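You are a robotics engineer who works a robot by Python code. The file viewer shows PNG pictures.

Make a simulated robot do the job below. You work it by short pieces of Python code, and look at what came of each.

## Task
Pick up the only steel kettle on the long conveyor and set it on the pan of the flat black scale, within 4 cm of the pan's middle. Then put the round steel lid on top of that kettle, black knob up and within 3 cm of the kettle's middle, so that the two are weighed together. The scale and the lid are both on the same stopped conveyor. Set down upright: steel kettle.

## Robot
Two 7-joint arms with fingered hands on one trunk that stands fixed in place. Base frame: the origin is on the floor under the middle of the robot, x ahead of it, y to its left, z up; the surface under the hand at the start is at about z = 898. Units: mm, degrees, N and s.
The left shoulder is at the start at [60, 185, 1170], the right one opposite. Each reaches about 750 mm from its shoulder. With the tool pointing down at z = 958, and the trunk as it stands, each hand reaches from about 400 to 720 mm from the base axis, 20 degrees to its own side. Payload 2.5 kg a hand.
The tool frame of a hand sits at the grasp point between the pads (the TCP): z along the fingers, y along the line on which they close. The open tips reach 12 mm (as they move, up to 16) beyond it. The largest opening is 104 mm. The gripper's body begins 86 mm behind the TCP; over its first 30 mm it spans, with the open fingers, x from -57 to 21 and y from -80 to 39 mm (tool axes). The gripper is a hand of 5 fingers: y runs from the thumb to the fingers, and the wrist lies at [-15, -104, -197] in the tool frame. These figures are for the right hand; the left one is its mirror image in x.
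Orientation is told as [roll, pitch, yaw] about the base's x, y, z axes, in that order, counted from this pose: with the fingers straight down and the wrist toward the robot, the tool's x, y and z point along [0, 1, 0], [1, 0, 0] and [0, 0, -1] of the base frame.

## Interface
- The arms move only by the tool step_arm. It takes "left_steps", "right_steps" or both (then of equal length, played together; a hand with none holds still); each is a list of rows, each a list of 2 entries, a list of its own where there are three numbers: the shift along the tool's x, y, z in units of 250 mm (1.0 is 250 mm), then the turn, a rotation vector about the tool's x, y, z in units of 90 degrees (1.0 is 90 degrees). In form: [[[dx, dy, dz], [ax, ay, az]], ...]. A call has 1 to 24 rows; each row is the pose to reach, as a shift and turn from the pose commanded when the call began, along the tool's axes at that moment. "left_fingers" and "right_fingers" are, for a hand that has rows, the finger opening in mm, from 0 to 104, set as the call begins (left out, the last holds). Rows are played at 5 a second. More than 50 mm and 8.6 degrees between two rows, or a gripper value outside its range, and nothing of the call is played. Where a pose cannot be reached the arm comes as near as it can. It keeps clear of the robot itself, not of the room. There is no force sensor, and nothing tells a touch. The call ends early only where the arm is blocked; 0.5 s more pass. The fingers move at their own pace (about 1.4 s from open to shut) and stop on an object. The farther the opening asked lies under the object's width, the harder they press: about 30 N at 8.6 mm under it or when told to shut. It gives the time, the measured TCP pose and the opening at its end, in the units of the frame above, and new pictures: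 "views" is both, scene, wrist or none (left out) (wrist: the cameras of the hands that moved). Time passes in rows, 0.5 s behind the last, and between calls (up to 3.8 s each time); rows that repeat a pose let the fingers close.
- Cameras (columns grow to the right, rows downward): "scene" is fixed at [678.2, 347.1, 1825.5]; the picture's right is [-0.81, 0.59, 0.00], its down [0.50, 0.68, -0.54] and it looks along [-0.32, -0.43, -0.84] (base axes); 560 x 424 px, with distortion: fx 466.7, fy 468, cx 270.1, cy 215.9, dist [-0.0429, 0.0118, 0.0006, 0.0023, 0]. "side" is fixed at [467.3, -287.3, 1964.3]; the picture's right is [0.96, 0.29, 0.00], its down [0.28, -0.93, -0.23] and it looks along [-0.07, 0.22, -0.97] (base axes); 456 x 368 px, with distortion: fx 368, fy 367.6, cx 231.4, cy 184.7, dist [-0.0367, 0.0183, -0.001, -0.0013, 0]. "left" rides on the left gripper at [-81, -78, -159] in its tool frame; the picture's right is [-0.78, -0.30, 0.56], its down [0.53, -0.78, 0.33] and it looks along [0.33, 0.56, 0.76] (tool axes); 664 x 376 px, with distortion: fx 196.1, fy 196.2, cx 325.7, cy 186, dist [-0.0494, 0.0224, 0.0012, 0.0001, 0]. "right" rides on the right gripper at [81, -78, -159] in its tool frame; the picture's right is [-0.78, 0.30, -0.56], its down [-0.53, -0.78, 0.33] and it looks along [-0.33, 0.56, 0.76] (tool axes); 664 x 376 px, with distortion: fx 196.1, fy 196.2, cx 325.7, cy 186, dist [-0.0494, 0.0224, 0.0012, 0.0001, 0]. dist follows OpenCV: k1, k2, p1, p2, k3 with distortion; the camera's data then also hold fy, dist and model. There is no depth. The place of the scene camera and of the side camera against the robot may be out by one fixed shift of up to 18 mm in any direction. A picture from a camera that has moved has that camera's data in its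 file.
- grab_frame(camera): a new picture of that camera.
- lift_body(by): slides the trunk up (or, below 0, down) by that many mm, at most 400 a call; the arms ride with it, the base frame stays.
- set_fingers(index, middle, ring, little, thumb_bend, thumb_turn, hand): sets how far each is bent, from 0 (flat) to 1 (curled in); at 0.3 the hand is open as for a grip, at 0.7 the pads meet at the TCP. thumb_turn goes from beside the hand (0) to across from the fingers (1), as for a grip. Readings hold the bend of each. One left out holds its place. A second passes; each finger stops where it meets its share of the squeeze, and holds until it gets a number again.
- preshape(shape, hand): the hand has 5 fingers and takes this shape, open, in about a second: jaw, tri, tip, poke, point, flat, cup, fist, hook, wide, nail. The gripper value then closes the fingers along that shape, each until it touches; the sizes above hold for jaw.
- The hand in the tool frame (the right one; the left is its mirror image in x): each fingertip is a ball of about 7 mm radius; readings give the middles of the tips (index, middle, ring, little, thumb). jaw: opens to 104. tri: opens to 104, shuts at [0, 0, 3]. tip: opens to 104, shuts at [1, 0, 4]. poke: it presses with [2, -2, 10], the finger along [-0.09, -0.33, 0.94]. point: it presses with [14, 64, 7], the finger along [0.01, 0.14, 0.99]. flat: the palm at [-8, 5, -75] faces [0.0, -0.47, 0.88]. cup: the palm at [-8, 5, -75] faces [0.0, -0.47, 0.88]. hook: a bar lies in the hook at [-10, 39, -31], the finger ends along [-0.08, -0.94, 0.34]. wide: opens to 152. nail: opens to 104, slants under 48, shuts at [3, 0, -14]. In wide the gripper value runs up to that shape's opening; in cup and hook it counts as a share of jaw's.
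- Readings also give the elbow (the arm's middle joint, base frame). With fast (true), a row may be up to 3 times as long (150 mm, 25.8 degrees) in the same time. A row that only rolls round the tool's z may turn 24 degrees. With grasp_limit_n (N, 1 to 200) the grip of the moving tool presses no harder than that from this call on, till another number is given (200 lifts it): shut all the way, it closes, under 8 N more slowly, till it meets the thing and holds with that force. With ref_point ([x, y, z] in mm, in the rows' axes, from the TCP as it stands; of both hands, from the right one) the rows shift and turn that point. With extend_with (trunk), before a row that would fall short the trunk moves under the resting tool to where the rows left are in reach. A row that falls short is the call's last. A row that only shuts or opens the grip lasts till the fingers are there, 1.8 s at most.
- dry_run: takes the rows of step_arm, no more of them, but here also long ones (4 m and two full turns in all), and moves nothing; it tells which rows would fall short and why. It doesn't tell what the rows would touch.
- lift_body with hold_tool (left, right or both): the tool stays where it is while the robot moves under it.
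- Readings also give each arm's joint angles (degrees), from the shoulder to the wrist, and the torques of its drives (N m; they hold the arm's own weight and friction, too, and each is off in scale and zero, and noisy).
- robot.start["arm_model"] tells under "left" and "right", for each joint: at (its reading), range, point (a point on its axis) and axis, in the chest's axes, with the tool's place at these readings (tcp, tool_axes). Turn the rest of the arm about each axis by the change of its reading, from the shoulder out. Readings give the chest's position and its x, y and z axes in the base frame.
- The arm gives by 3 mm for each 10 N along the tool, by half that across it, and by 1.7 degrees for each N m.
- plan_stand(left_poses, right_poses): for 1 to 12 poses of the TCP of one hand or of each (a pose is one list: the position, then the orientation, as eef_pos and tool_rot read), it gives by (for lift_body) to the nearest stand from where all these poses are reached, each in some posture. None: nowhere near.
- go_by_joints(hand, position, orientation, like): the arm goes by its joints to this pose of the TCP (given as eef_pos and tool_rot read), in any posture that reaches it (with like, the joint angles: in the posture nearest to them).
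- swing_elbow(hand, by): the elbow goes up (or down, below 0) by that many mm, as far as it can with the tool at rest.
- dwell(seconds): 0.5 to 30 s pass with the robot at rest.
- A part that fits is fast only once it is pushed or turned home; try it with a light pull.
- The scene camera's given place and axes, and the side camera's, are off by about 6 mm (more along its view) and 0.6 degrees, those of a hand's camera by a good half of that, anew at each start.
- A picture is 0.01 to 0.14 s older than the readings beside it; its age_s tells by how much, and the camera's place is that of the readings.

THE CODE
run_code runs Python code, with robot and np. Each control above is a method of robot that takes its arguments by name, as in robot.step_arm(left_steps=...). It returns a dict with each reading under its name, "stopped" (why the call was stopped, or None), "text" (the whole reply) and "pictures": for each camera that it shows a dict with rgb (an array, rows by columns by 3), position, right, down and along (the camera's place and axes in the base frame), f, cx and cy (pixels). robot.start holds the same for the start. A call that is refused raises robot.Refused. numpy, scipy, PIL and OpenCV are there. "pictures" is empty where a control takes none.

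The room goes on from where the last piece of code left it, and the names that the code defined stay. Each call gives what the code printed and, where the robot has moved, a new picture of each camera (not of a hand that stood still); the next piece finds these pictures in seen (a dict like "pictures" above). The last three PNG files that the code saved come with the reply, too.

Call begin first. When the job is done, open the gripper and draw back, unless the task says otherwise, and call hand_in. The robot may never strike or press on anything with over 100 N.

Request:
begin()

```text
The code runs in /workdir/runs/start0.
time_s: 0.0
left_eef_pos: [454.1, 132.6, 1283.2]
left_tool_rot: [0.1, 0.1, -0.1]
left_finger_gap: 103.6
left_shape: jaw
left_bend: [0.3, 0.3, 0.3, 0.3, 0.3, 0.97]
left_fingertips: [[-5.6, 57.8, 3.7], [11.4, 59.1, 4.2], [27.6, 60.5, -0.3], [43.6, 57.3, -19.4], [0.0, -59.0, 2.0]]
left_joint angles: [123.6, 32.3, -68.2, 81.5, 83.9, -109.2, 47.7]
left_joint torques: [8.68, -0.4, 4.43, -1.96, -0.52, 0.46, -0.05]
left_elbow: [255.4, 312.7, 1307.4]
right_eef_pos: [342.6, -278.1, 1184.7]
right_tool_rot: [0.0, 0.0, 0.0]
right_finger_gap: 103.5
right_shape: jaw
right_bend: [0.3, 0.3, 0.3, 0.3, 0.3, 0.97]
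right_fingertips: [[5.8, 58.6, 2.9], [-11.0, 58.7, 3.9], [-28.3, 59.3, 0.0], [-42.9, 56.8, -19.1], [-0.2, -59.2, 2.1]]
right_joint angles: [23.4, 121.8, 11.8, 120.4, 115.5, -71.7, 33.4]
right_joint torques: [3.61, 4.62, 4.77, -3.57, -0.2, 0.69, -0.05]
right_elbow: [20.3, -411.3, 1311.9]
trunk travel left (down, up): [-725.0, 125.0]
chest position: [3.2, -0.0, 1170.4]
chest axes: [[1.0, -0.0004, -0.0027], [0.0004, 1.0, 0.0008], [0.0027, -0.0008, 1.0]]
at 0 s; pictures: scene, right, left, side
```

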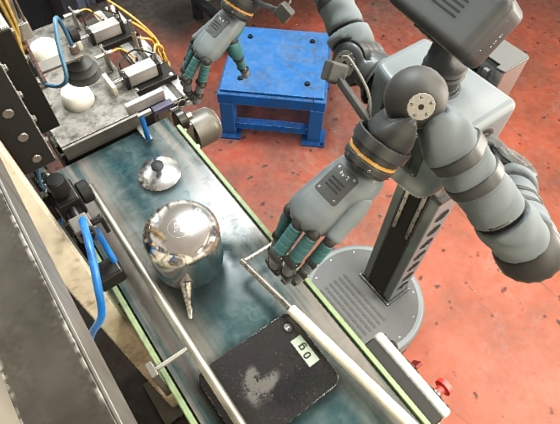

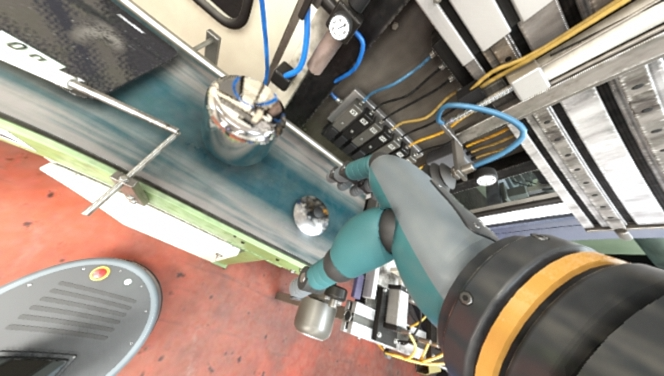

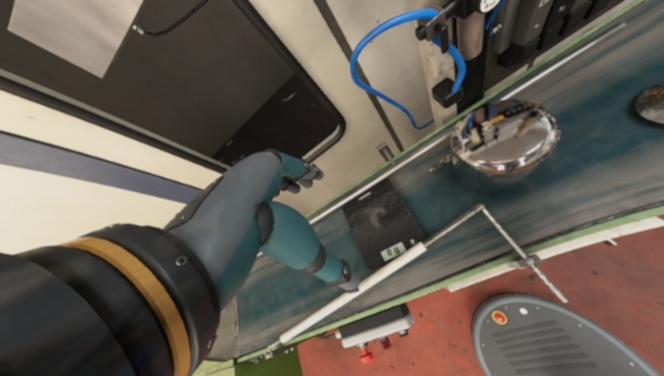

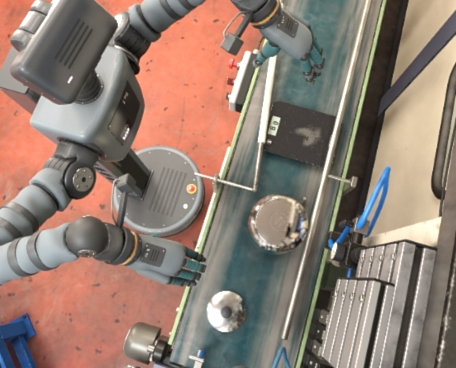

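```python
from PIL import Image
import cv2, json
S=robot.start
print(S.keys())
P=S['pictures']
for k,v in P.items():
    print(k,{a:(b if a!='rgb' else b.shape) for a,b in v.items()})
print(S['arm_model'])
def crop(p,box,s,name):
    im=Image.fromarray(np.asarray(p['rgb']).astype(np.uint8)).crop(box)
    im=im.resize((im.width*s,im.height*s),Image.BICUBIC); im.save(name)
crop(P['scene'],(110,130,370,424),4,'a.png')
crop(P['side'],(180,70,380,368),4,'b.png')
crop(P['right'],(150,30,370,260),4,'c.png')
```

```text
dict_keys(['stopped', 'text', 'time_s', 'left_eef_pos', 'left_tool_rot', 'left_finger_gap', 'left_shape', 'left_bend', 'left_fingertips', 'left_joint angles', 'left_joint torques', 'left_elbow', 'right_eef_pos', 'right_tool_rot', 'right_finger_gap', 'right_shape', 'right_bend', 'right_fingertips', 'right_joint angles', 'right_joint torques', 'right_elbow', 'trunk travel left (down, up)', 'chest position', 'chest axes', 'pictures', 'arm_model'])
scene {'position': array([ 678.2,  347.1, 1825.5]), 'right': array([-0.809 ,  0.5879,  0.    ]), 'down': array([ 0.4958,  0.6823, -0.5373]), 'along': array([-0.3159, -0.4346, -0.8434]), 'f': 466.7, 'cx': 270.1, 'cy': 215.9, 'fy': 468.0, 'dist': array([-0.0429,  0.0118,  0.0006,  0.0023,  0.    ]), 'model': 'radial', 'age_s': 0.112, 'rgb': (424, 560, 3)}
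right {'position': array([ 265.3, -197.6, 1345.2]), 'right': array([ 0.2962, -0.776 ,  0.5567]), 'down': array([-0.7766, -0.5351, -0.3326]), 'along': array([ 0.5561, -0.3338, -0.7612]), 'f': 196.1, 'cx': 325.7, 'cy': 186.0, 'fy': 196.2, 'dist': array([-0.0494,  0.0224,  0.0012,  0.0001,  0.    ]), 'model': 'radial', 'age_s': 0.036, 'rgb': (376, 664, 3)}
left {'position': array([ 376.8,   50. , 1442. ]), 'right': array([-0.2964, -0.7761, -0.5567]), 'down': array([-0.7776,  0.5345, -0.3311]), 'along': array([ 0.5545,  0.3348, -0.7619]), 'f': 196.1, 'cx': 325.7, 'cy': 186.0, 'fy': 196.2, 'dist': array([-0.0494,  0.0224,  0.0012,  0.0001,  0.    ]), 'model': 'radial', 'age_s': 0.053, 'rgb': (376, 664, 3)}
side {'position': array([ 467.3, -287.3, 1964.3]), 'right': array([0.9584, 0.2853, 0.    ]), 'down': array([ 0.2774, -0.9317, -0.2344]), 'along': array([-0.0669,  0.2247, -0.9721]), 'f': 368.0, 'cx': 231.4, 'cy': 184.7, 'fy': 367.6, 'dist': array([-0.0367,  0.0183, -0.001 , -0.0013,  0.    ]), 'model': 'radial', 'age_s': 0.062, 'rgb': (368, 456, 3)}
{'left': {'at': [123.62, 32.3, -68.18, 81.47, 83.89, -109.23, 47.66], 'range': [[-66.0, 170.0], [-23.0, 147.0], [-147.0, 147.0], [2.0, 144.0], [-164.0, 164.0], [-115.0, 115.0], [-172.0, 172.0]], 'point': [[56.8, 125.7, 0.0], [56.8, 185.9, 0.0], [113.7, 229.2, 38.0], [250.6, 314.6, 138.4], [289.0, 270.7, 198.9], [342.4, 149.9, 311.3], [375.7, 149.9, 267.6]], 'axis': [[0.0, -1.0, 0.0008], [-0.5559, 0.0006, 0.8313], [-0.7026, -0.5347, -0.4695], [0.6812, -0.3147, -0.6611], [-0.3077, 0.6963, -0.6485], [-0.5881, -0.6749, -0.4457], [-0.605, 0.0013, 0.7962]], 'slides': [False, False, False, False, False, False, False], 'tcp': [447.6, 134.6, 114.5], 'tool_axes': [[-0.0008, 1.0, -0.0022], [1.0, 0.0008, 0.004], [0.004, -0.0022, -1.0]]}, 'right':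 {'at': [23.39, 121.79, 11.78, 120.4, 115.54, -71.71, 33.4], 'range': [[-66.0, 170.0], [-23.0, 147.0], [-147.0, 147.0], [2.0, 144.0], [-164.0, 164.0], [-115.0, 115.0], [-172.0, 172.0]], 'point': [[56.8, -123.9, 0.2], [56.8, -184.1, 0.3], [39.8, -252.9, 39.4], [16.6, -411.3, 141.8], [88.3, -382.2, 174.5], [230.6, -291.5, 214.3], [263.9, -291.5, 170.5]], 'axis': [[0.0, -1.0, 0.0008], [-0.9167, -0.0003, -0.3995], [-0.2104, -0.8496, 0.4836], [-0.5196, 0.5162, 0.6809], [0.8207, 0.5231, 0.2297], [0.4384, -0.8345, 0.3339], [0.6055, -0.0004, -0.7959]], 'slides': [False, False, False, False, False, False, False], 'tcp': [335.9, -276.6, 17.5], 'tool_axes': [[-0.0004, 1.0, -0.0008], [1.0, 0.0004, 0.0046], [0.0046, -0.0008, -1.0]]}}
at 0 s; pictures: a.png, b.png, c.png
```

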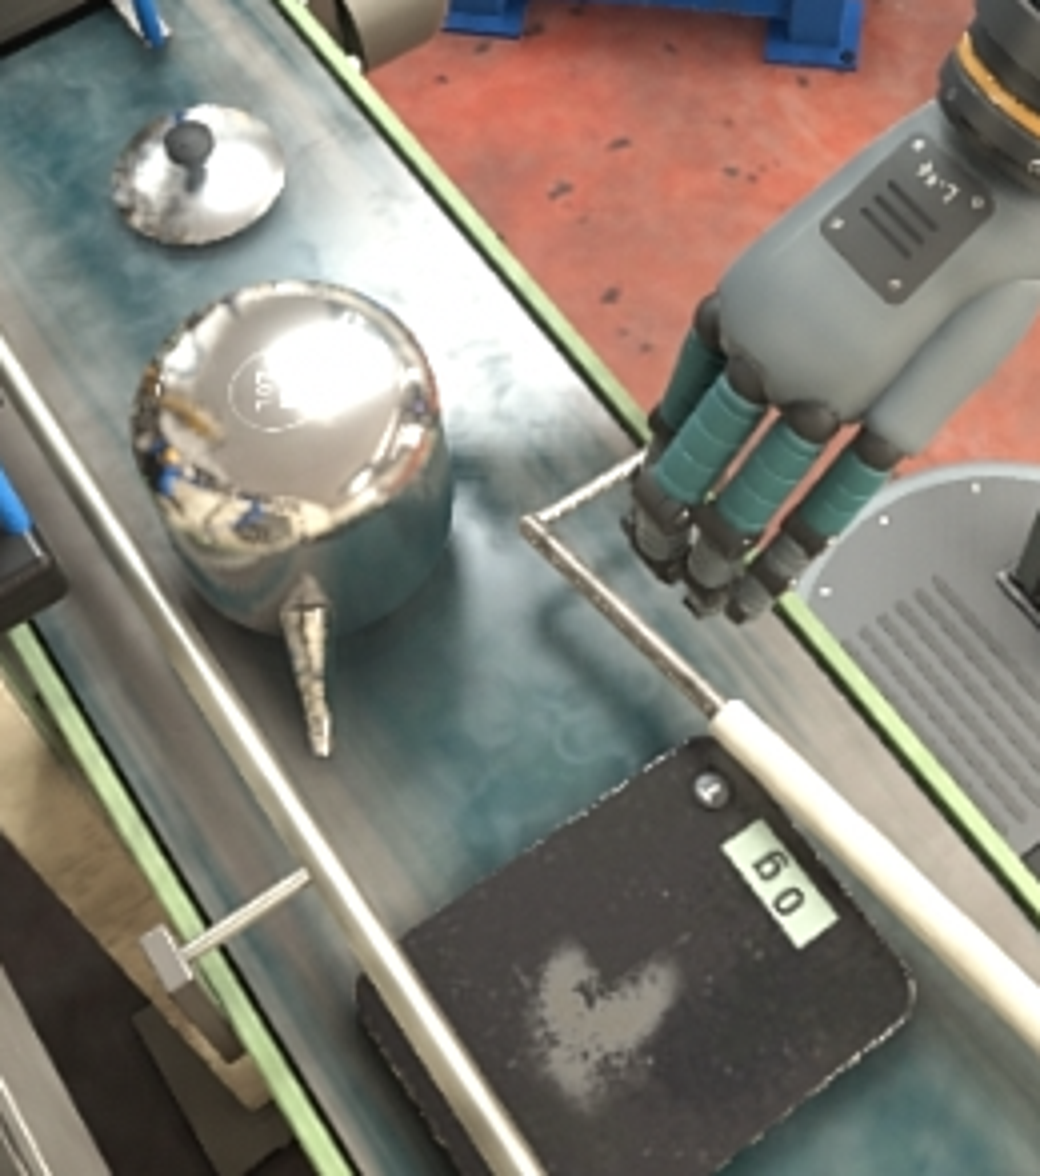

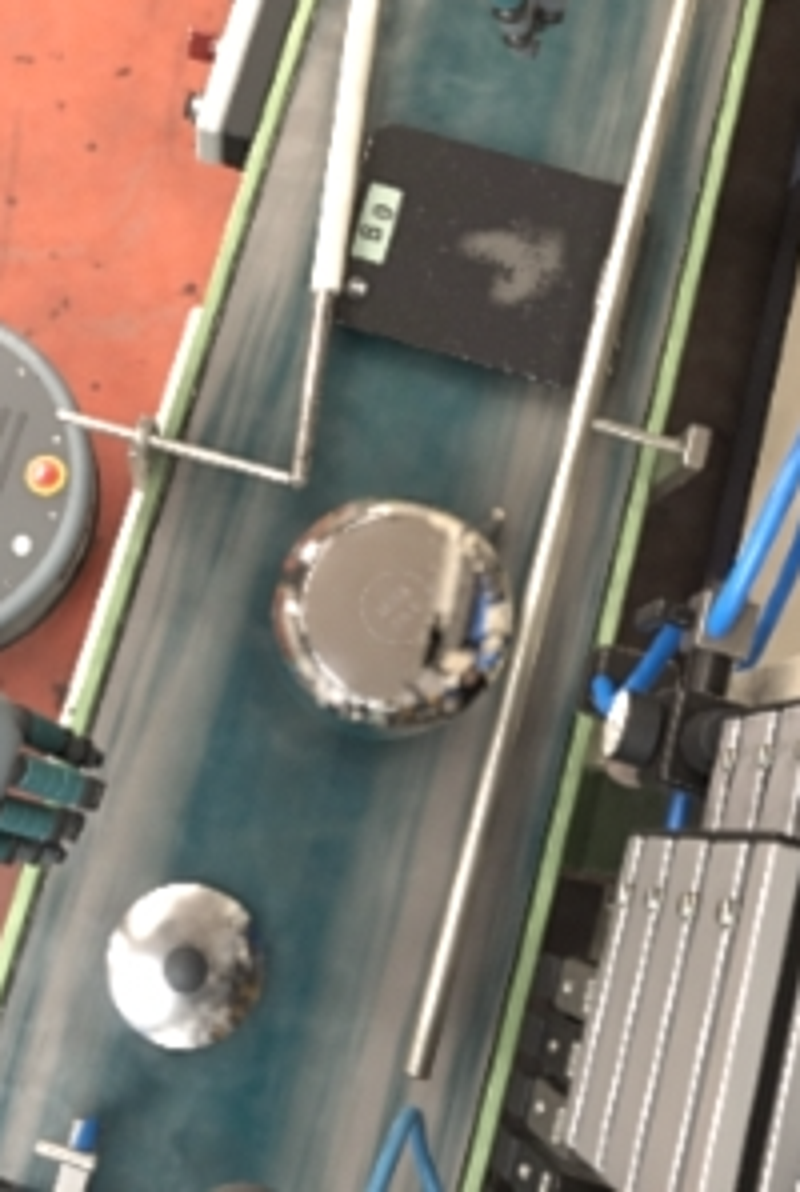

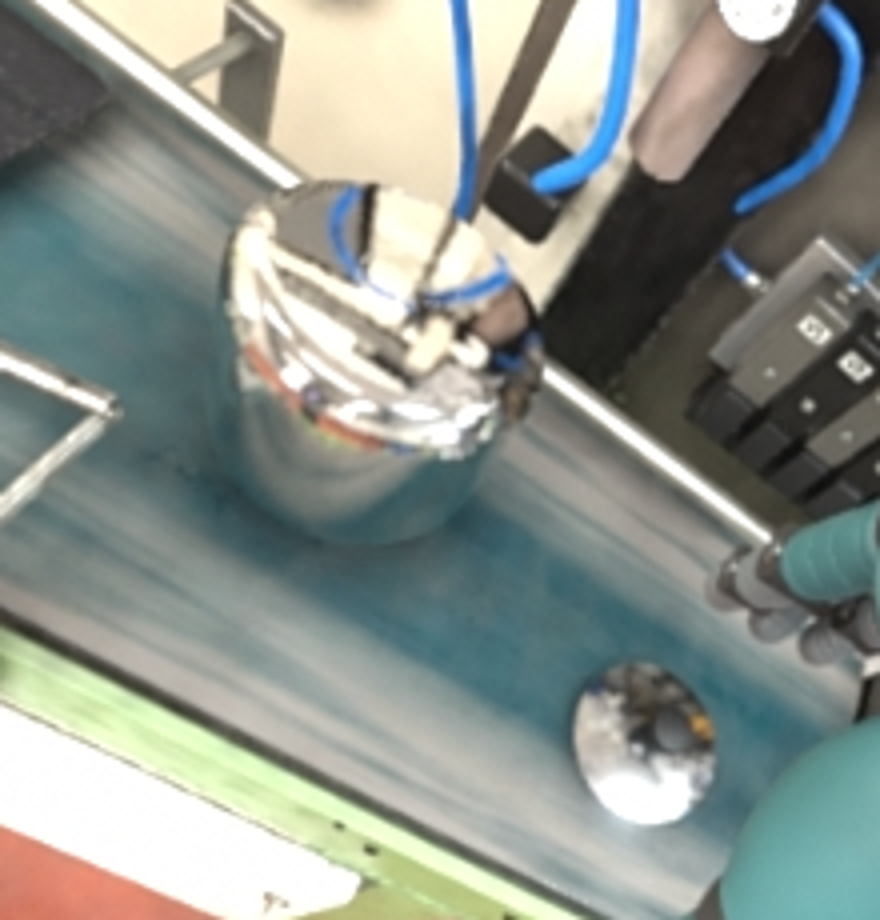

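```python
def Kof(p): return np.array([[p['f'],0,p['cx']],[0,p.get('fy',p['f']),p['cy']],[0,0,1.]])
def Rof(p): return np.array([p['right'],p['down'],p['along']],float)
def ray(p,uv):
    n=cv2.undistortPoints(np.array([[uv]],float),Kof(p),np.array(p['dist'],float))[0,0]
    d=Rof(p).T@np.array([n[0],n[1],1]); return np.array(p['position'],float),d/np.linalg.norm(d)
def proj(p,X):
    X=np.atleast_2d(np.array(X,float))
    c=(X-p['position'])@Rof(p).T
    uv,_=cv2.projectPoints(c,np.zeros(3),np.zeros(3),Kof(p),np.array(p['dist'],float))
    return uv[:,0,:]
def onz(p,uv,z):
    o,d=ray(p,uv); return o+d*(z-o[2])/d[2]
def tri(obs):
    A=np.zeros((3,3));b=np.zeros(3)
    for p,uv in obs:
        o,d=ray(p,uv);M=np.eye(3)-np.outer(d,d);A+=M;b+=M@o
    X=np.linalg.solve(A,b)
    return X.round(1),[ (proj(p,X)[0]-uv).round(1) for p,uv in obs]
np.set_printoptions(suppress=True,precision=2)
sc=lambda x,y:(110+x/4-.5,130+y/4-.5)
sd=lambda x,y:(180+x/4-.5,70+y/4-.5)
rt=lambda x,y:(150+x/4-.5,30+y/4-.5)
print('knob',tri([(P['scene'],sc(189,141)),(P['side'],sd(185,970)),(P['right'],rt(677,727))]))
print('stamp',tri([(P['scene'],sc(274,391)),(P['side'],sd(395,607))]))
print('spout',tri([(P['scene'],sc(320,752)),(P['side'],sd(498,513))]))
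print('railcorner',tri([(P['scene'],sc(528,524)),(P['side'],sd(299,480)),(P['right'],rt(117,408))]))
print('button',tri([(P['scene'],sc(711,790)),(P['side'],sd(357,288))]))
print('disp',tri([(P['scene'],sc(779,884)),(P['side'],sd(377,223)),(P['left'],(393,251))]))
print('sleeve',tri([(P['scene'],sc(727,712)),(P['side'],sd(326,290))]))
print('far rail post',tri([(P['scene'],sc(305,877)),(P['side'],sd(594,424))]))
crop(P['left'],(320,70,580,300),4,'a.png')
crop(P['scene'],(135,190,235,330),8,'b.png')
crop(P['side'],(240,185,320,265),10,'c.png')
```

```text
knob (array([ 483.2, -385.7,  942.2]), [array([0.6, 0.6]), array([ 0.8, -0.8]), array([1.4, 0.9])])
stamp (array([ 545.9, -134.1, 1052.9]), [array([ 1.4, -0.4]), array([0.9, 0.6])])
spout (array([611.8, -21.6, 911. ]), [array([ 1.1, -0.3]), array([0.7, 0.4])])
railcorner (array([463.7, -48.5, 951.8]), [array([0.4, 0. ]), array([0.1, 0.1]), array([ 0.3, -0.1])])
button (array([465.5, 113.7, 920.9]), [array([ 0.3, -0.1]), array([0.2, 0.1])])
disp (array([468.1, 169.7, 920.9]), [array([-0.3, -0.3]), array([ 0.8, -0.1]), array([0.4, 1. ])])
sleeve (array([443.4,  94.3, 951.7]), [array([-0.2,  0.1]), array([-0.1, -0.1])])
far rail post (array([653.5,  47.3, 963. ]), [array([ 0.6, -0.2]), array([0.4, 0.2])])
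at 0 s; pictures: a.png, b.png, c.png
```

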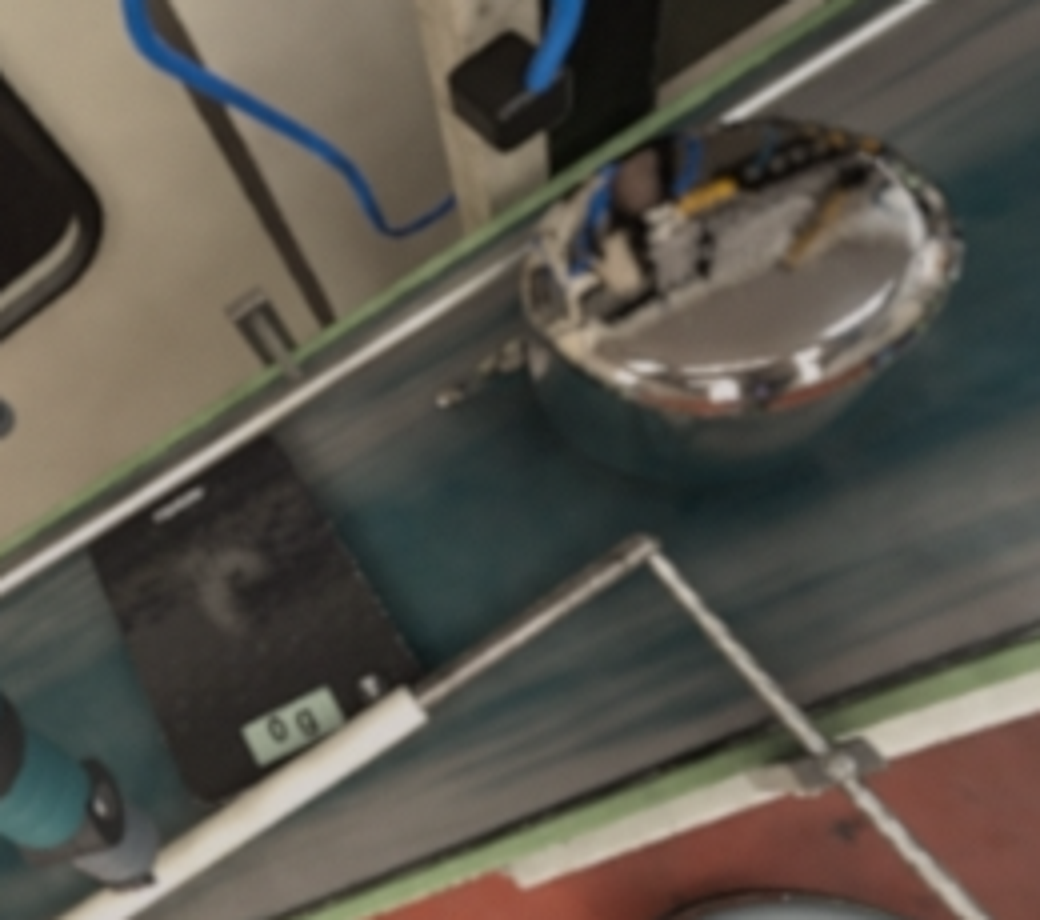

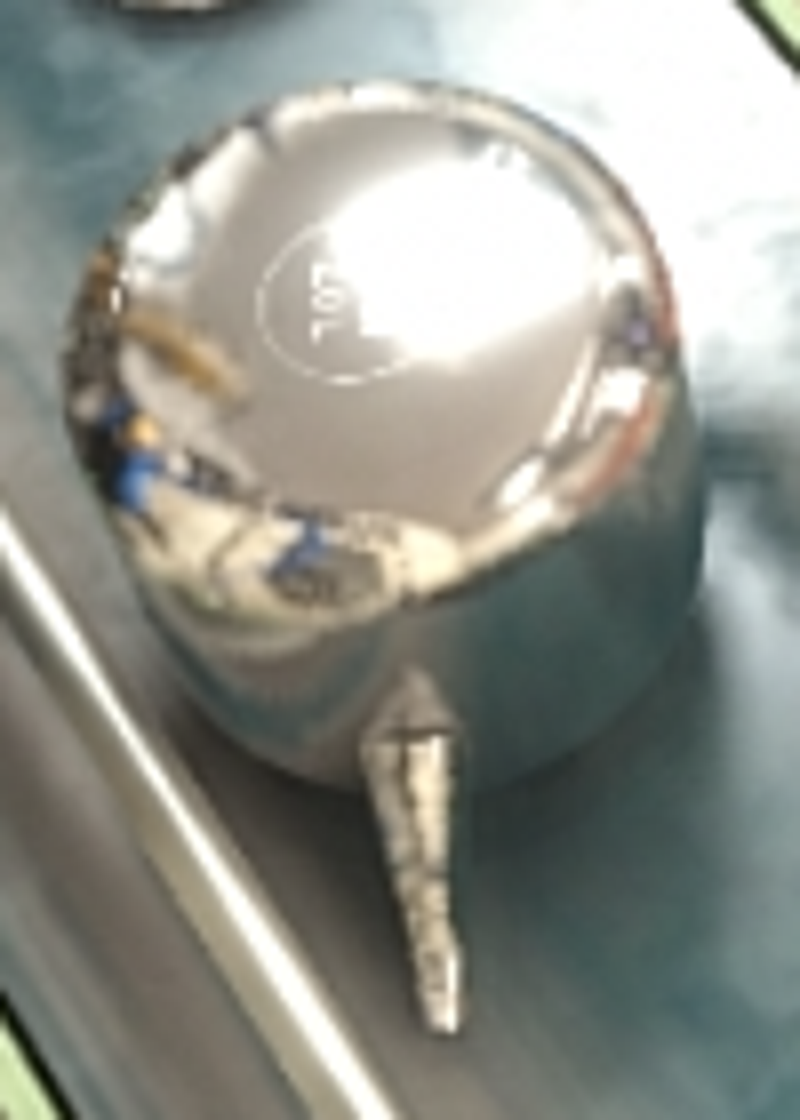

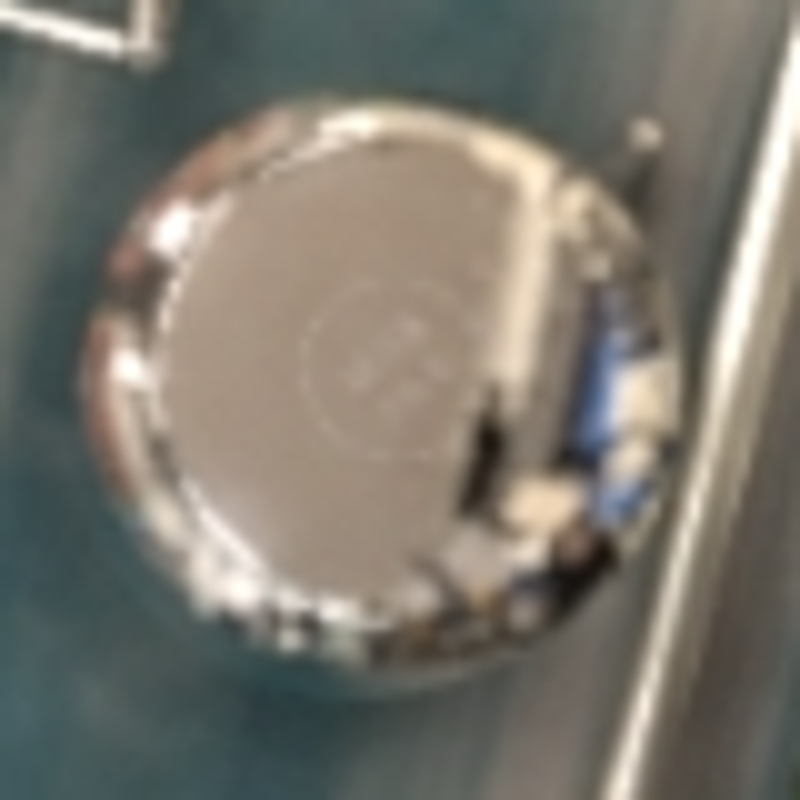

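```python
from PIL import ImageDraw
def circ(c,r,z,n=90):
    t=np.linspace(0,2*np.pi,n); return np.c_[c[0]+r*np.cos(t),c[1]+r*np.sin(t),np.full(n,z)]
def over(p,box,s,curves,name=None,pts=None):
    im=Image.fromarray(np.asarray(p['rgb']).astype(np.uint8)).crop(box)
    im=im.resize((im.width*s,im.height*s),Image.BICUBIC); d=ImageDraw.Draw(im)
    cols=['red','yellow','lime','cyan','magenta','orange','white']
    for i,c in enumerate(curves):
        uv=(proj(p,c)+.5-np.array(box[:2]))*s
        d.line([tuple(x) for x in uv],fill=cols[i%7],width=1)
    if pts is not None:
        for i,x in enumerate((proj(p,pts)+.5-np.array(box[:2]))*s):
            d.ellipse([x[0]-3,x[1]-3,x[0]+3,x[1]+3],outline=cols[i%7])
    if name: im.save(name)
    return im
c=(546,-134)
cv=[circ(c,74,1030),circ(c,70,950),circ(c,64,915),circ(c,55,1052)]
a=over(P['scene'],(135,190,235,330),7,cv)
b=over(P['side'],(240,185,320,265),9,cv)
c_=over(P['right'],(195,65,295,175),8,cv)
d_=over(P['left'],(420,90,570,205),6,cv)
def cat(ims,name):
    W=sum(i.width for i in ims);H=max(i.height for i in ims)
    o=Image.new('RGB',(W,H));x=0
    for i in ims:o.paste(i,(x,0));x+=i.width
    o.save(name)
cat([a,b],'a.png');cat([c_,d_],'b.png')
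```

```text
at 0 s; pictures: a.png, b.png
```

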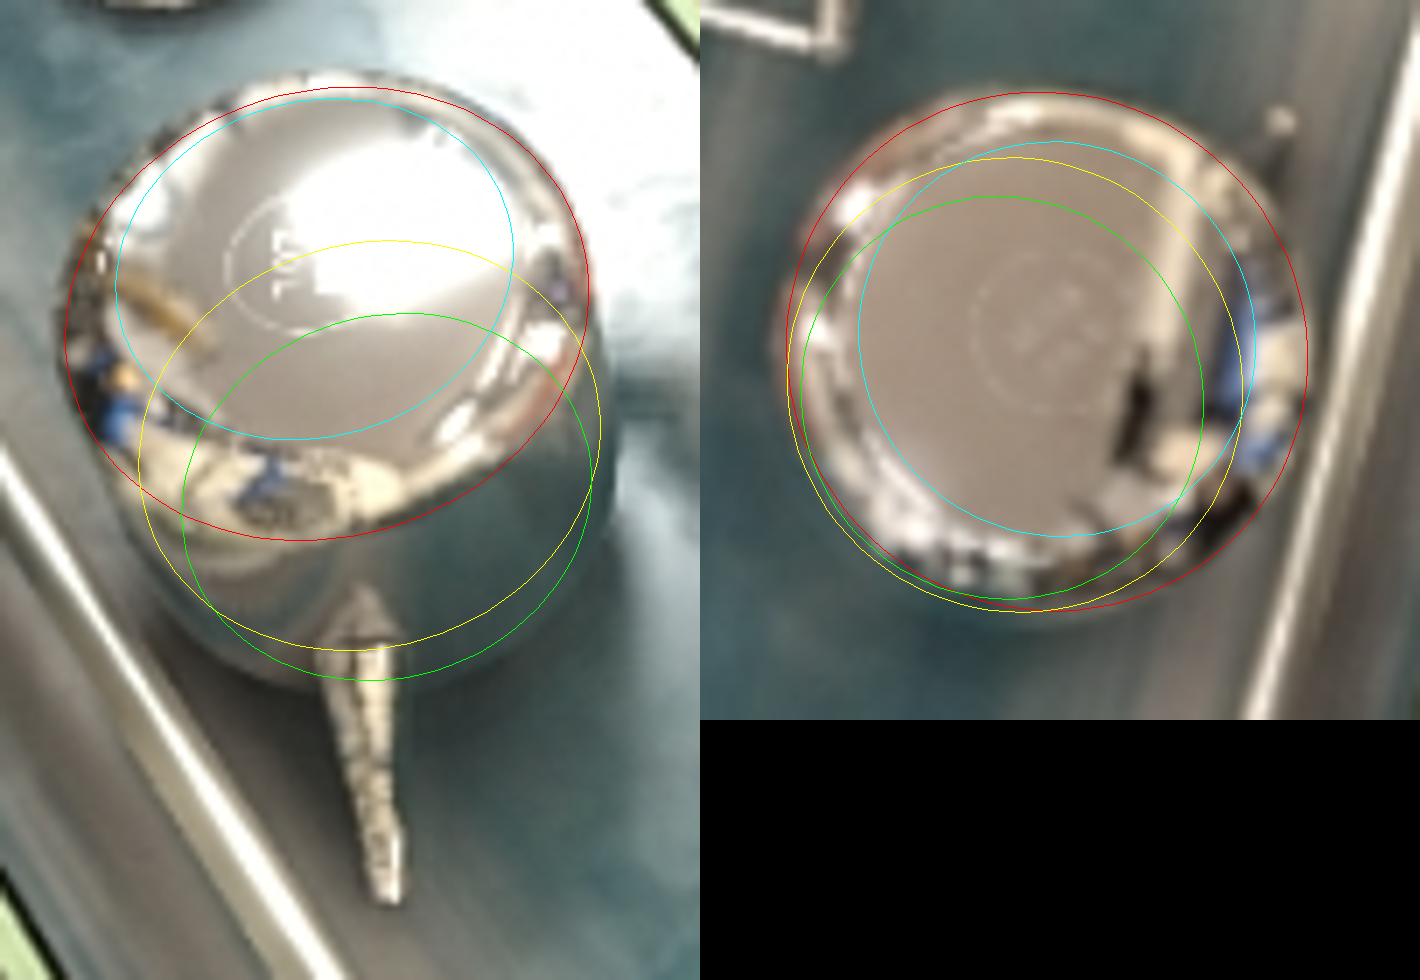

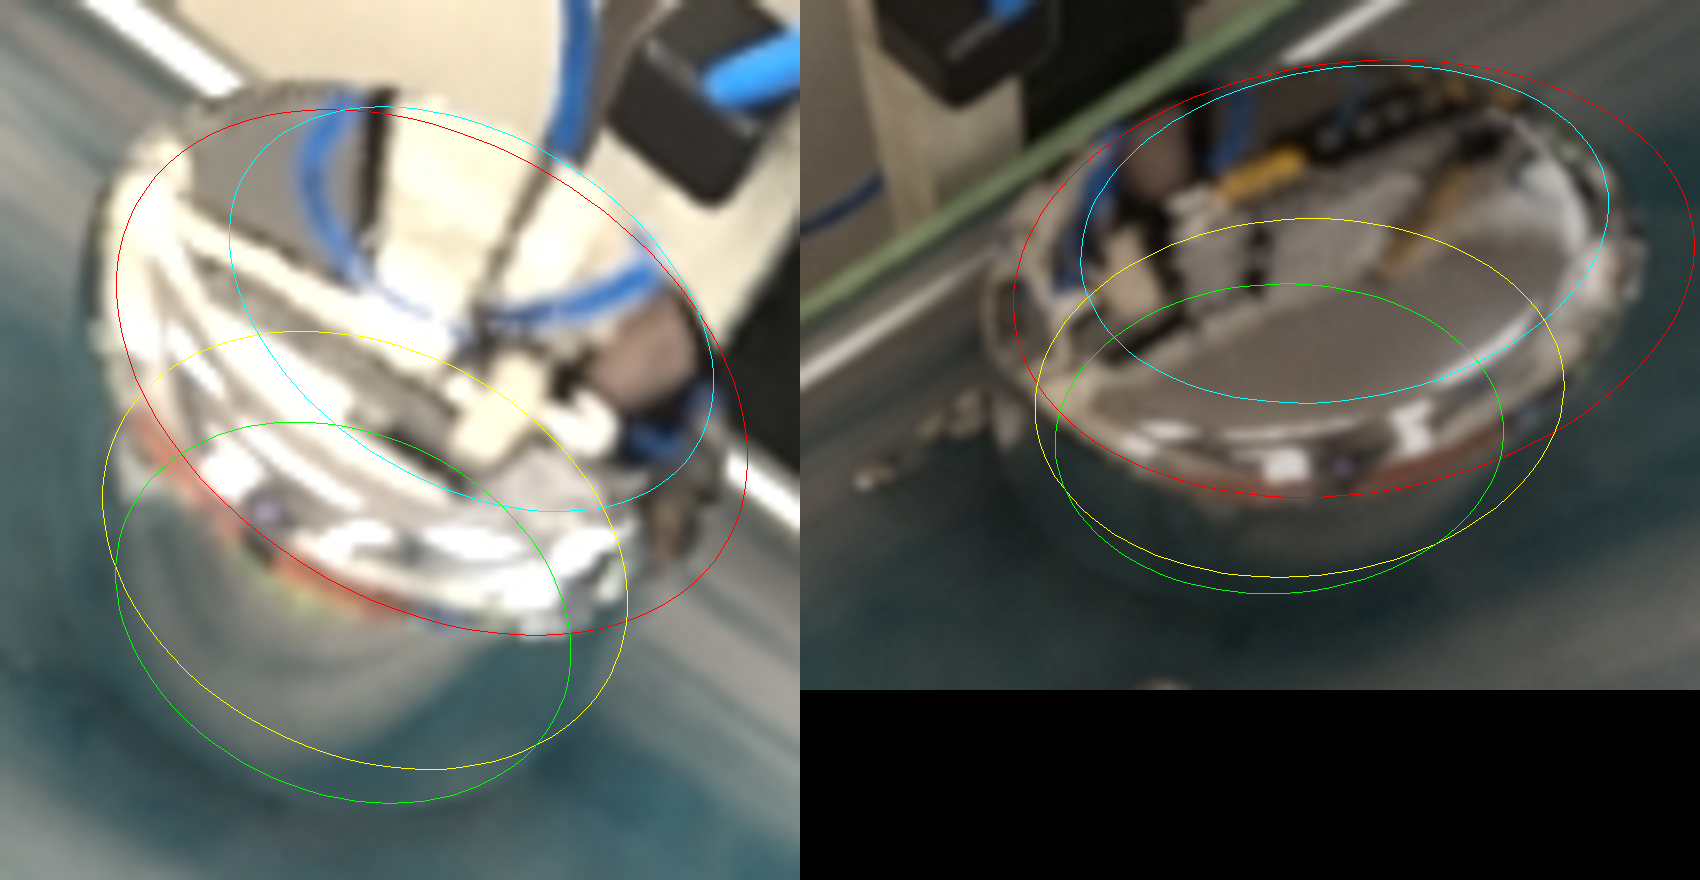

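```python
from scipy.spatial.transform import Rotation as Rot, Slerp
from scipy.optimize import least_squares
R0=np.array([[0,1,0],[1,0,0],[0,0,-1.]]).T
def rpy2R(r): return Rot.from_euler('xyz',r,degrees=True).as_matrix()@R0
def R2rpy(R): return Rot.from_matrix(R@R0.T).as_euler('xyz',degrees=True)
def rv(v): return Rot.from_rotvec(np.radians(v)).as_matrix()
def Rz(a): return rv([0,0,a])
def Ry(a): return rv([0,a,0])
def Rx(a): return rv([a,0,0])
AM=S['arm_model']
def _rod(a,t):
    K=np.array([[0,-a[2],a[1]],[a[2],0,-a[0]],[-a[1],a[0],0]]);return np.eye(3)+np.sin(t)*K+(1-np.cos(t))*K@K
MM={h:dict(at=np.array(AM[h]['at']),pt=np.array(AM[h]['point']),ax=np.array([np.array(a)/np.linalg.norm(a) for a in AM[h]['axis']]),rg=np.array(AM[h]['range']),tcp=np.array(AM[h]['tcp']),Rt=Rot.from_matrix(np.array(AM[h]['tool_axes']).T).as_matrix()) for h in AM}
def fk(h,q,cz=1170.4,full=False):
    m=MM[h];R=np.eye(3);t=np.array([3.2,0,cz]);pts=[];axs=[]
    for i in range(7):
        pts.append(R@m['pt'][i]+t);axs.append(R@m['ax'][i])
        Ri=_rod(m['ax'][i],np.radians(q[i]-m['at'][i]));t=t+R@(m['pt'][i]-Ri@m['pt'][i]);R=R@Ri
    p=R@m['tcp']+t;Rt=R@m['Rt']
    return (p,Rt,np.array(pts),np.array(axs)) if full else (p,Rt)
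def ik(h,p,R,q0,cz=1170.4,it=60,mid=0.0,margin=3):
    m=MM[h];q=np.array(q0,float);lo=m['rg'][:,0]+margin;hi=m['rg'][:,1]-margin
    for k in range(it):
        pp,RR,pts,axs=fk(h,q,cz,True)
        e=np.r_[p-pp,200*Rot.from_matrix(R@RR.T).as_rotvec()]
        if np.linalg.norm(e)<0.05 and (mid==0 or k>15):break
        J=np.r_[np.cross(axs,pp-pts).T,200*axs.T]
        W=np.ones(7)
        for rep in range(3):
            Jw=J*W;Ji=(Jw.T@np.linalg.inv(Jw@Jw.T+25*np.eye(6)))*W[:,None]
            dq=np.degrees(Ji@e)
            if mid and k<it-10:
                u=(q-(lo+hi)/2)/((hi-lo)/2); dq+=W*((np.eye(7)-np.linalg.pinv(Jw)@Jw)@(-mid*u**5))
            bad=((q<=lo+1e-6)&(dq<0))|((q>=hi-1e-6)&(dq>0))
            if not (bad&(W>0)).any():break
            W[bad]=0
        s=max(1,np.abs(dq).max()/20);q=np.clip(q+dq/s,lo,hi)
    pp,RR=fk(h,q,cz)
    return q,np.linalg.norm(p-pp),np.degrees(np.linalg.norm(Rot.from_matrix(R@RR.T).as_rotvec()))
for h in MM:
    p,R,pts,axs=fk(h,S[h+'_joint angles'],full=True);print(h,p,R2rpy(R));print(pts)
last=S
CMD={h:(np.array(S[h+'_eef_pos'],float),rpy2R(S[h+'_tool_rot'])) for h in MM}
def meas(h,r=None):
    r=r or last; return np.array(r[h+'_eef_pos'],float),rpy2R(r[h+'_tool_rot'])
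def interp(a,b,n):
    s=Slerp([0,1],Rot.from_matrix([a[1],b[1]]))
    return [(a[0]+(b[0]-a[0])*k/n,s(k/n).as_matrix()) for k in range(1,n+1)]
def nsteps(a,b,dp,da):
    return int(max(1,np.ceil(np.linalg.norm(b[0]-a[0])/dp),np.ceil(np.degrees(np.linalg.norm(Rot.from_matrix(a[1].T@b[1]).as_rotvec()))/da)))
def rows(c,poses):
    return [[(c[1].T@(p-c[0])/250).tolist(),(np.degrees(Rot.from_matrix(c[1].T@R).as_rotvec())/90).tolist()] for p,R in poses]
def rep(r=None,hs=('left','right')):
    r=r or last
    for h in hs:
        p,R=meas(h,r);c=CMD[h]
        print(h,'pos',p,'rot',r[h+'_tool_rot'],'gap',r[h+'_finger_gap'],'err',(p-c[0]).round(1),np.degrees(Rot.from_matrix(R@c[1].T).as_rotvec()).round(1),'q',r[h+'_joint angles'],'elb',r[h+'_elbow'])
    print('t',r['time_s'],'stopped',r['stopped'],'chest',r['chest position'])
def play(paths,fingers={},**kw):
    global last
    n=len(next(iter(paths.values())))
    for i in range(0,n,24):
        a={h+'_steps':rows(CMD[h],ps[i:i+24]) for h,ps in paths.items()}
        for h,f in fingers.items():a[h+'_fingers']=f
        last=robot.step_arm(**a,**kw)
        for h,ps in paths.items():CMD[h]=ps[i:i+24][-1]
        if last['stopped']:
            print('STOPPED',last['text']);return False
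    return True
def move(tg,dp=35,da=7,fingers={},**kw):
    tg={h:(np.array(t[0],float),t[1]) for h,t in tg.items()}
    n=max(nsteps(CMD[h],t,dp,da) for h,t in tg.items())
    return play({h:interp(CMD[h],t,n) for h,t in tg.items()},fingers,**kw)
def sync(h): CMD[h]=meas(h)
import inspect
print([m for m in dir(robot) if not m.startswith('_')])
for sh in ['wide','flat','cup','hook','jaw']:
    last=robot.preshape(shape=sh,hand='right');print(sh,last['right_bend'],last['right_fingertips'],last['right_finger_gap'])
    globals()['im_'+sh]={c:robot.grab_frame(camera=c)['pictures'][c] for c in ['scene','side','right','left']}
cat([over(globals()['im_'+s]['scene'],(150,0,300,120),3,[]) for s in ['wide','flat','cup','jaw']],'a.png')
cat([over(globals()['im_'+s]['side'],(80,170,250,320),3,[]) for s in ['wide','flat','cup']],'b.png')
cat([over(globals()['im_'+s]['right'],(220,60,560,376),2,[]) for s in ['wide','flat','cup']],'c.png')
```

```text
left [ 450.86  134.44 1284.68] [-0.14 -0.22  0.05]
[[  60.    125.7  1170.4 ]
 [  60.    185.9  1170.4 ]
 [ 116.91  229.2  1208.38]
 [ 253.85  314.6  1308.73]
 [ 292.27  270.65 1369.19]
 [ 345.69  149.78 1481.49]
 [ 378.98  149.77 1437.79]]
right [ 339.2  -276.68 1188.1 ] [-0.09 -0.32  0.02]
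[[  60.   -123.9  1170.6 ]
 [  60.   -184.1  1170.7 ]
 [  42.99 -252.89 1209.81]
 [  19.76 -411.27 1312.23]
 [  91.44 -382.16 1344.96]
 [ 233.71 -291.43 1384.81]
 [ 267.05 -291.46 1341.04]]
['Refused', 'start']
wide [0.15, 0.16, 0.16, 0.03, 0.0, 1.0] [[5.4, 82.1, -13.5], [-11.3, 83.0, -13.3], [-28.3, 79.5, -13.4], [-45.2, 75.1, -34.1], [-0.1, -83.5, -13.7]] 149.7
flat [0.0, 0.01, 0.02, 0.01, 0.32, 0.15] [[11.2, 95.2, -24.4], [-9.9, 106.0, -20.0], [-32.2, 94.9, -22.3], [-53.1, 74.6, -36.2], [52.0, 49.5, -46.4]] 95.8
cup [0.0, 0.0, 0.0, 0.0, 0.33, 0.16] [[19.0, 96.4, -26.0], [-9.7, 110.2, -23.8], [-38.0, 100.8, -28.5], [-63.4, 75.2, -36.6], [51.8, 43.7, -36.5]] 59.0
hook [0.58, 0.51, 0.53, 0.62, 0.34, 0.15] [[7.7, 33.9, -16.1], [-10.2, 38.8, -9.6], [-29.1, 35.1, -12.7], [-46.6, 24.8, -28.2], [47.5, 49.9, -42.2]] 40.2
jaw [0.31, 0.32, 0.3, 0.33, 0.32, 0.91] [[5.3, 58.3, 3.0], [-10.1, 56.9, 3.0], [-27.1, 59.2, 0.4], [-43.4, 55.1, -18.8], [7.2, -53.7, 3.3]] 97.8
at 5 s; pictures: scene, right, side, a.png, b.png
```

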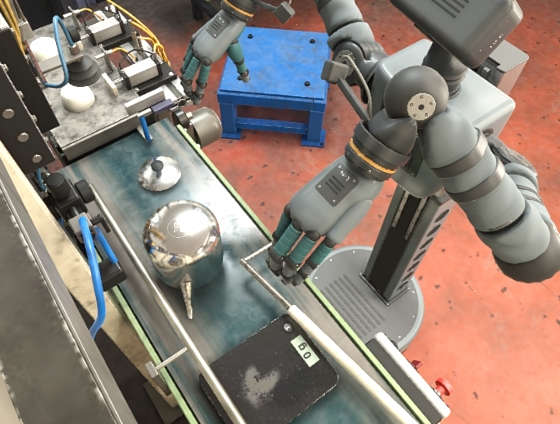

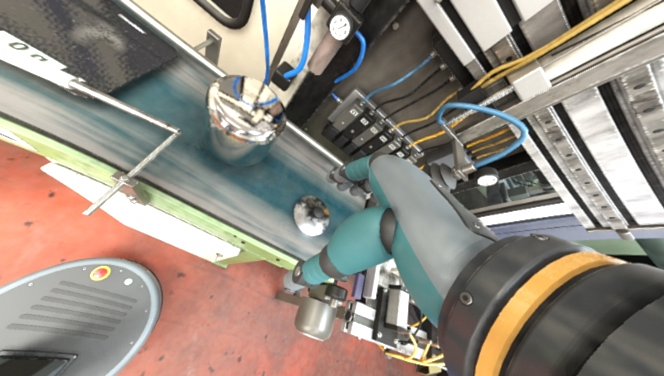

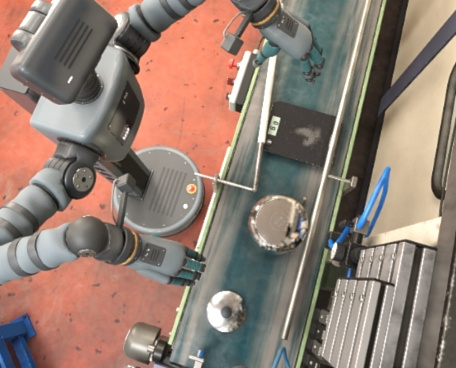

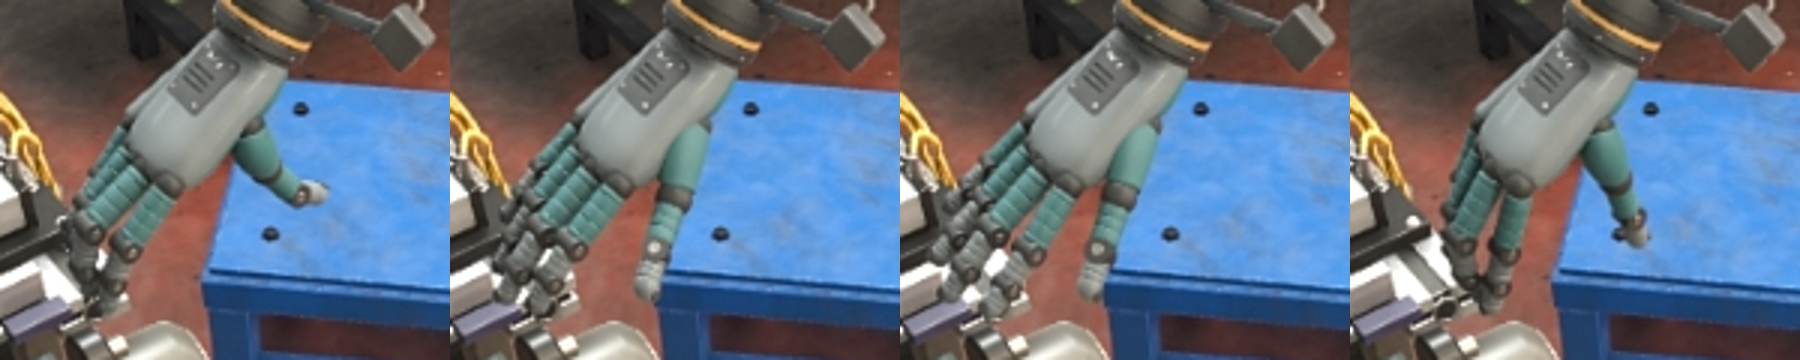

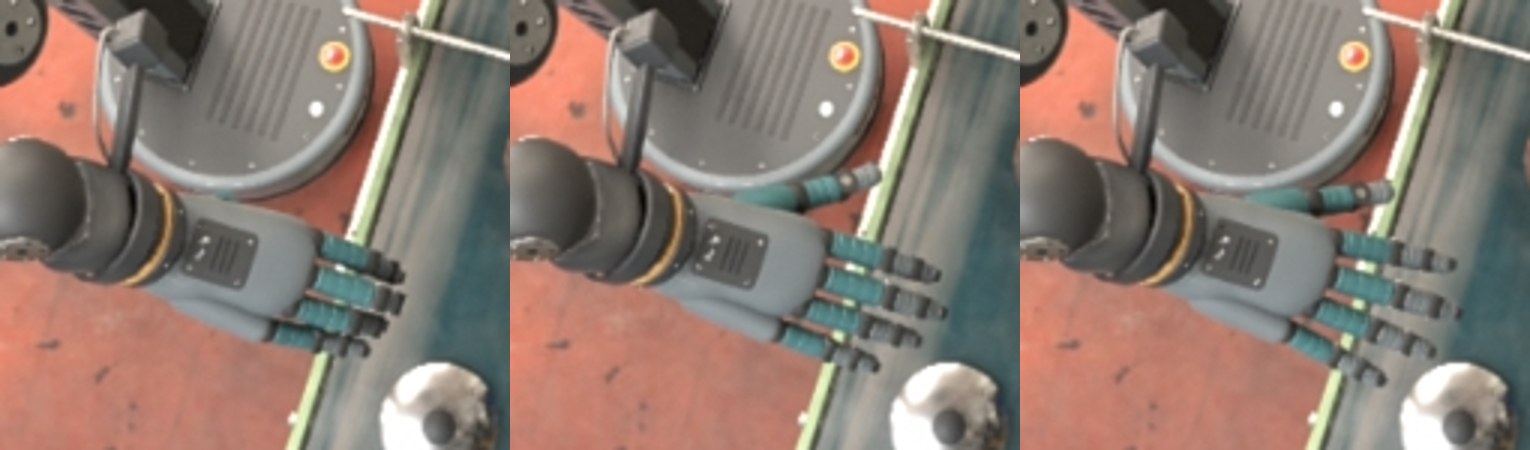

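```python
import time
def side(h,head,tilt,roll=0):
    z=Rz(head)@Ry(tilt)@np.array([1.,0,0]); up=Rz(head)@Ry(tilt)@np.array([0,0,1.])
    x=up if h=='right' else -up
    return np.c_[x,np.cross(z,x),z]@Rz(roll)
# ortho map of the fixed cameras at belt height
def ortho(p,z,x0=200,x1=900,y0=-750,y1=550,s=1.0):
    ys=np.arange(y1,y0,-1/s);xs=np.arange(x1,x0,-1/s)
    Y,X=np.meshgrid(ys,xs);W=np.c_[X.ravel(),Y.ravel(),np.full(X.size,z)]
    uv=proj(p,W).astype(np.float32);fr=((W-p['position'])@p['along'])>20
    cc=(W-p['position'])@Rof(p).T; fr&=np.hypot(cc[:,0],cc[:,1])<2.2*cc[:,2]
    uv[~fr]=-10
    im=cv2.remap(np.asarray(p['rgb']).astype(np.uint8),uv[:,0].reshape(X.shape),uv[:,1].reshape(X.shape),cv2.INTER_CUBIC)
    im=Image.fromarray(im);d=ImageDraw.Draw(im);st=100 if s<2 else 20
    for x in range(int(np.ceil(x0/st))*st,x1,st):
        d.text((2,(x1-x)*s),str(x),fill='yellow')
        for y in range(int(np.ceil(y0/st))*st,y1,st):
            u,v=(y1-y)*s,(x1-x)*s;d.line([u-3,v,u+3,v],fill='yellow');d.line([u,v-3,u,v+3],fill='yellow')
    for y in range(int(np.ceil(y0/st))*st,y1,st):d.text(((y1-y)*s,2),str(y),fill='yellow')
    return im
ortho(P['side'],900).save('a.png');ortho(P['scene'],900).save('b.png')
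tg=(np.array([470,-290,1110.]),side('right',65,20))
n=nsteps(CMD['right'],tg,35,7)
print(robot.dry_run(right_steps=rows(CMD['right'],interp(CMD['right'],tg,n)))['text'])
q=np.array(last['right_joint angles'])
for p,R in interp(CMD['right'],tg,n):
    q,e1,e2=ik('right',p,R,q,mid=3);print(q.round(0),round(e1,1),fk('right',q,full=True)[2][[3,5]].round(0).ravel())
```

```text
every row is in reach
right fingertips at the last pose, as now bent (base frame): [[523.0, -310.0, 1116.0], [521.0, -314.0, 1099.0], [519.0, -323.0, 1086.0], [505.0, -342.0, 1076.0], [419.0, -261.0, 1116.0]]
[ 23. 115.  10. 119. 112. -71.  36.] 0.0 [  31. -426. 1288.  244. -312. 1370.]
[ 26. 110.   7. 119. 110. -70.  39.] 0.0 [  38. -438. 1263.  250. -330. 1356.]
[ 31. 103.   1. 118. 107. -70.  42.] 0.0 [  45. -447. 1235.  255. -346. 1340.]
[ 43.  99. -13. 117. 105. -67.  44.] 0.0 [  47. -451. 1213.  260. -362. 1322.]
[ 50. 101. -25. 117. 108. -59.  44.] 0.0 [  37. -450. 1214.  265. -375. 1303.]
[ 53. 103. -34. 116. 111. -50.  44.] 0.0 [  31. -450. 1213.  270. -388. 1282.]
[ 55. 103. -41. 115. 114. -43.  43.] 0.0 [  29. -450. 1211.  274. -398. 1260.]
[ 58. 103. -49. 114. 118. -36.  42.] 0.0 [  29. -451. 1206.  279. -406. 1237.]
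[ 61. 102. -56. 113. 123. -29.  39.] 0.0 [  32. -452. 1199.  284. -412. 1213.]
[ 65. 100. -65. 112. 129. -23.  35.] 0.0 [  36. -453. 1191.  289. -417. 1188.]
[ 73.  98. -77. 111. 139. -18.  27.] 0.0 [  42. -454. 1181.  295. -419. 1163.]
at 5 s; pictures: scene, side, a.png, b.png
```

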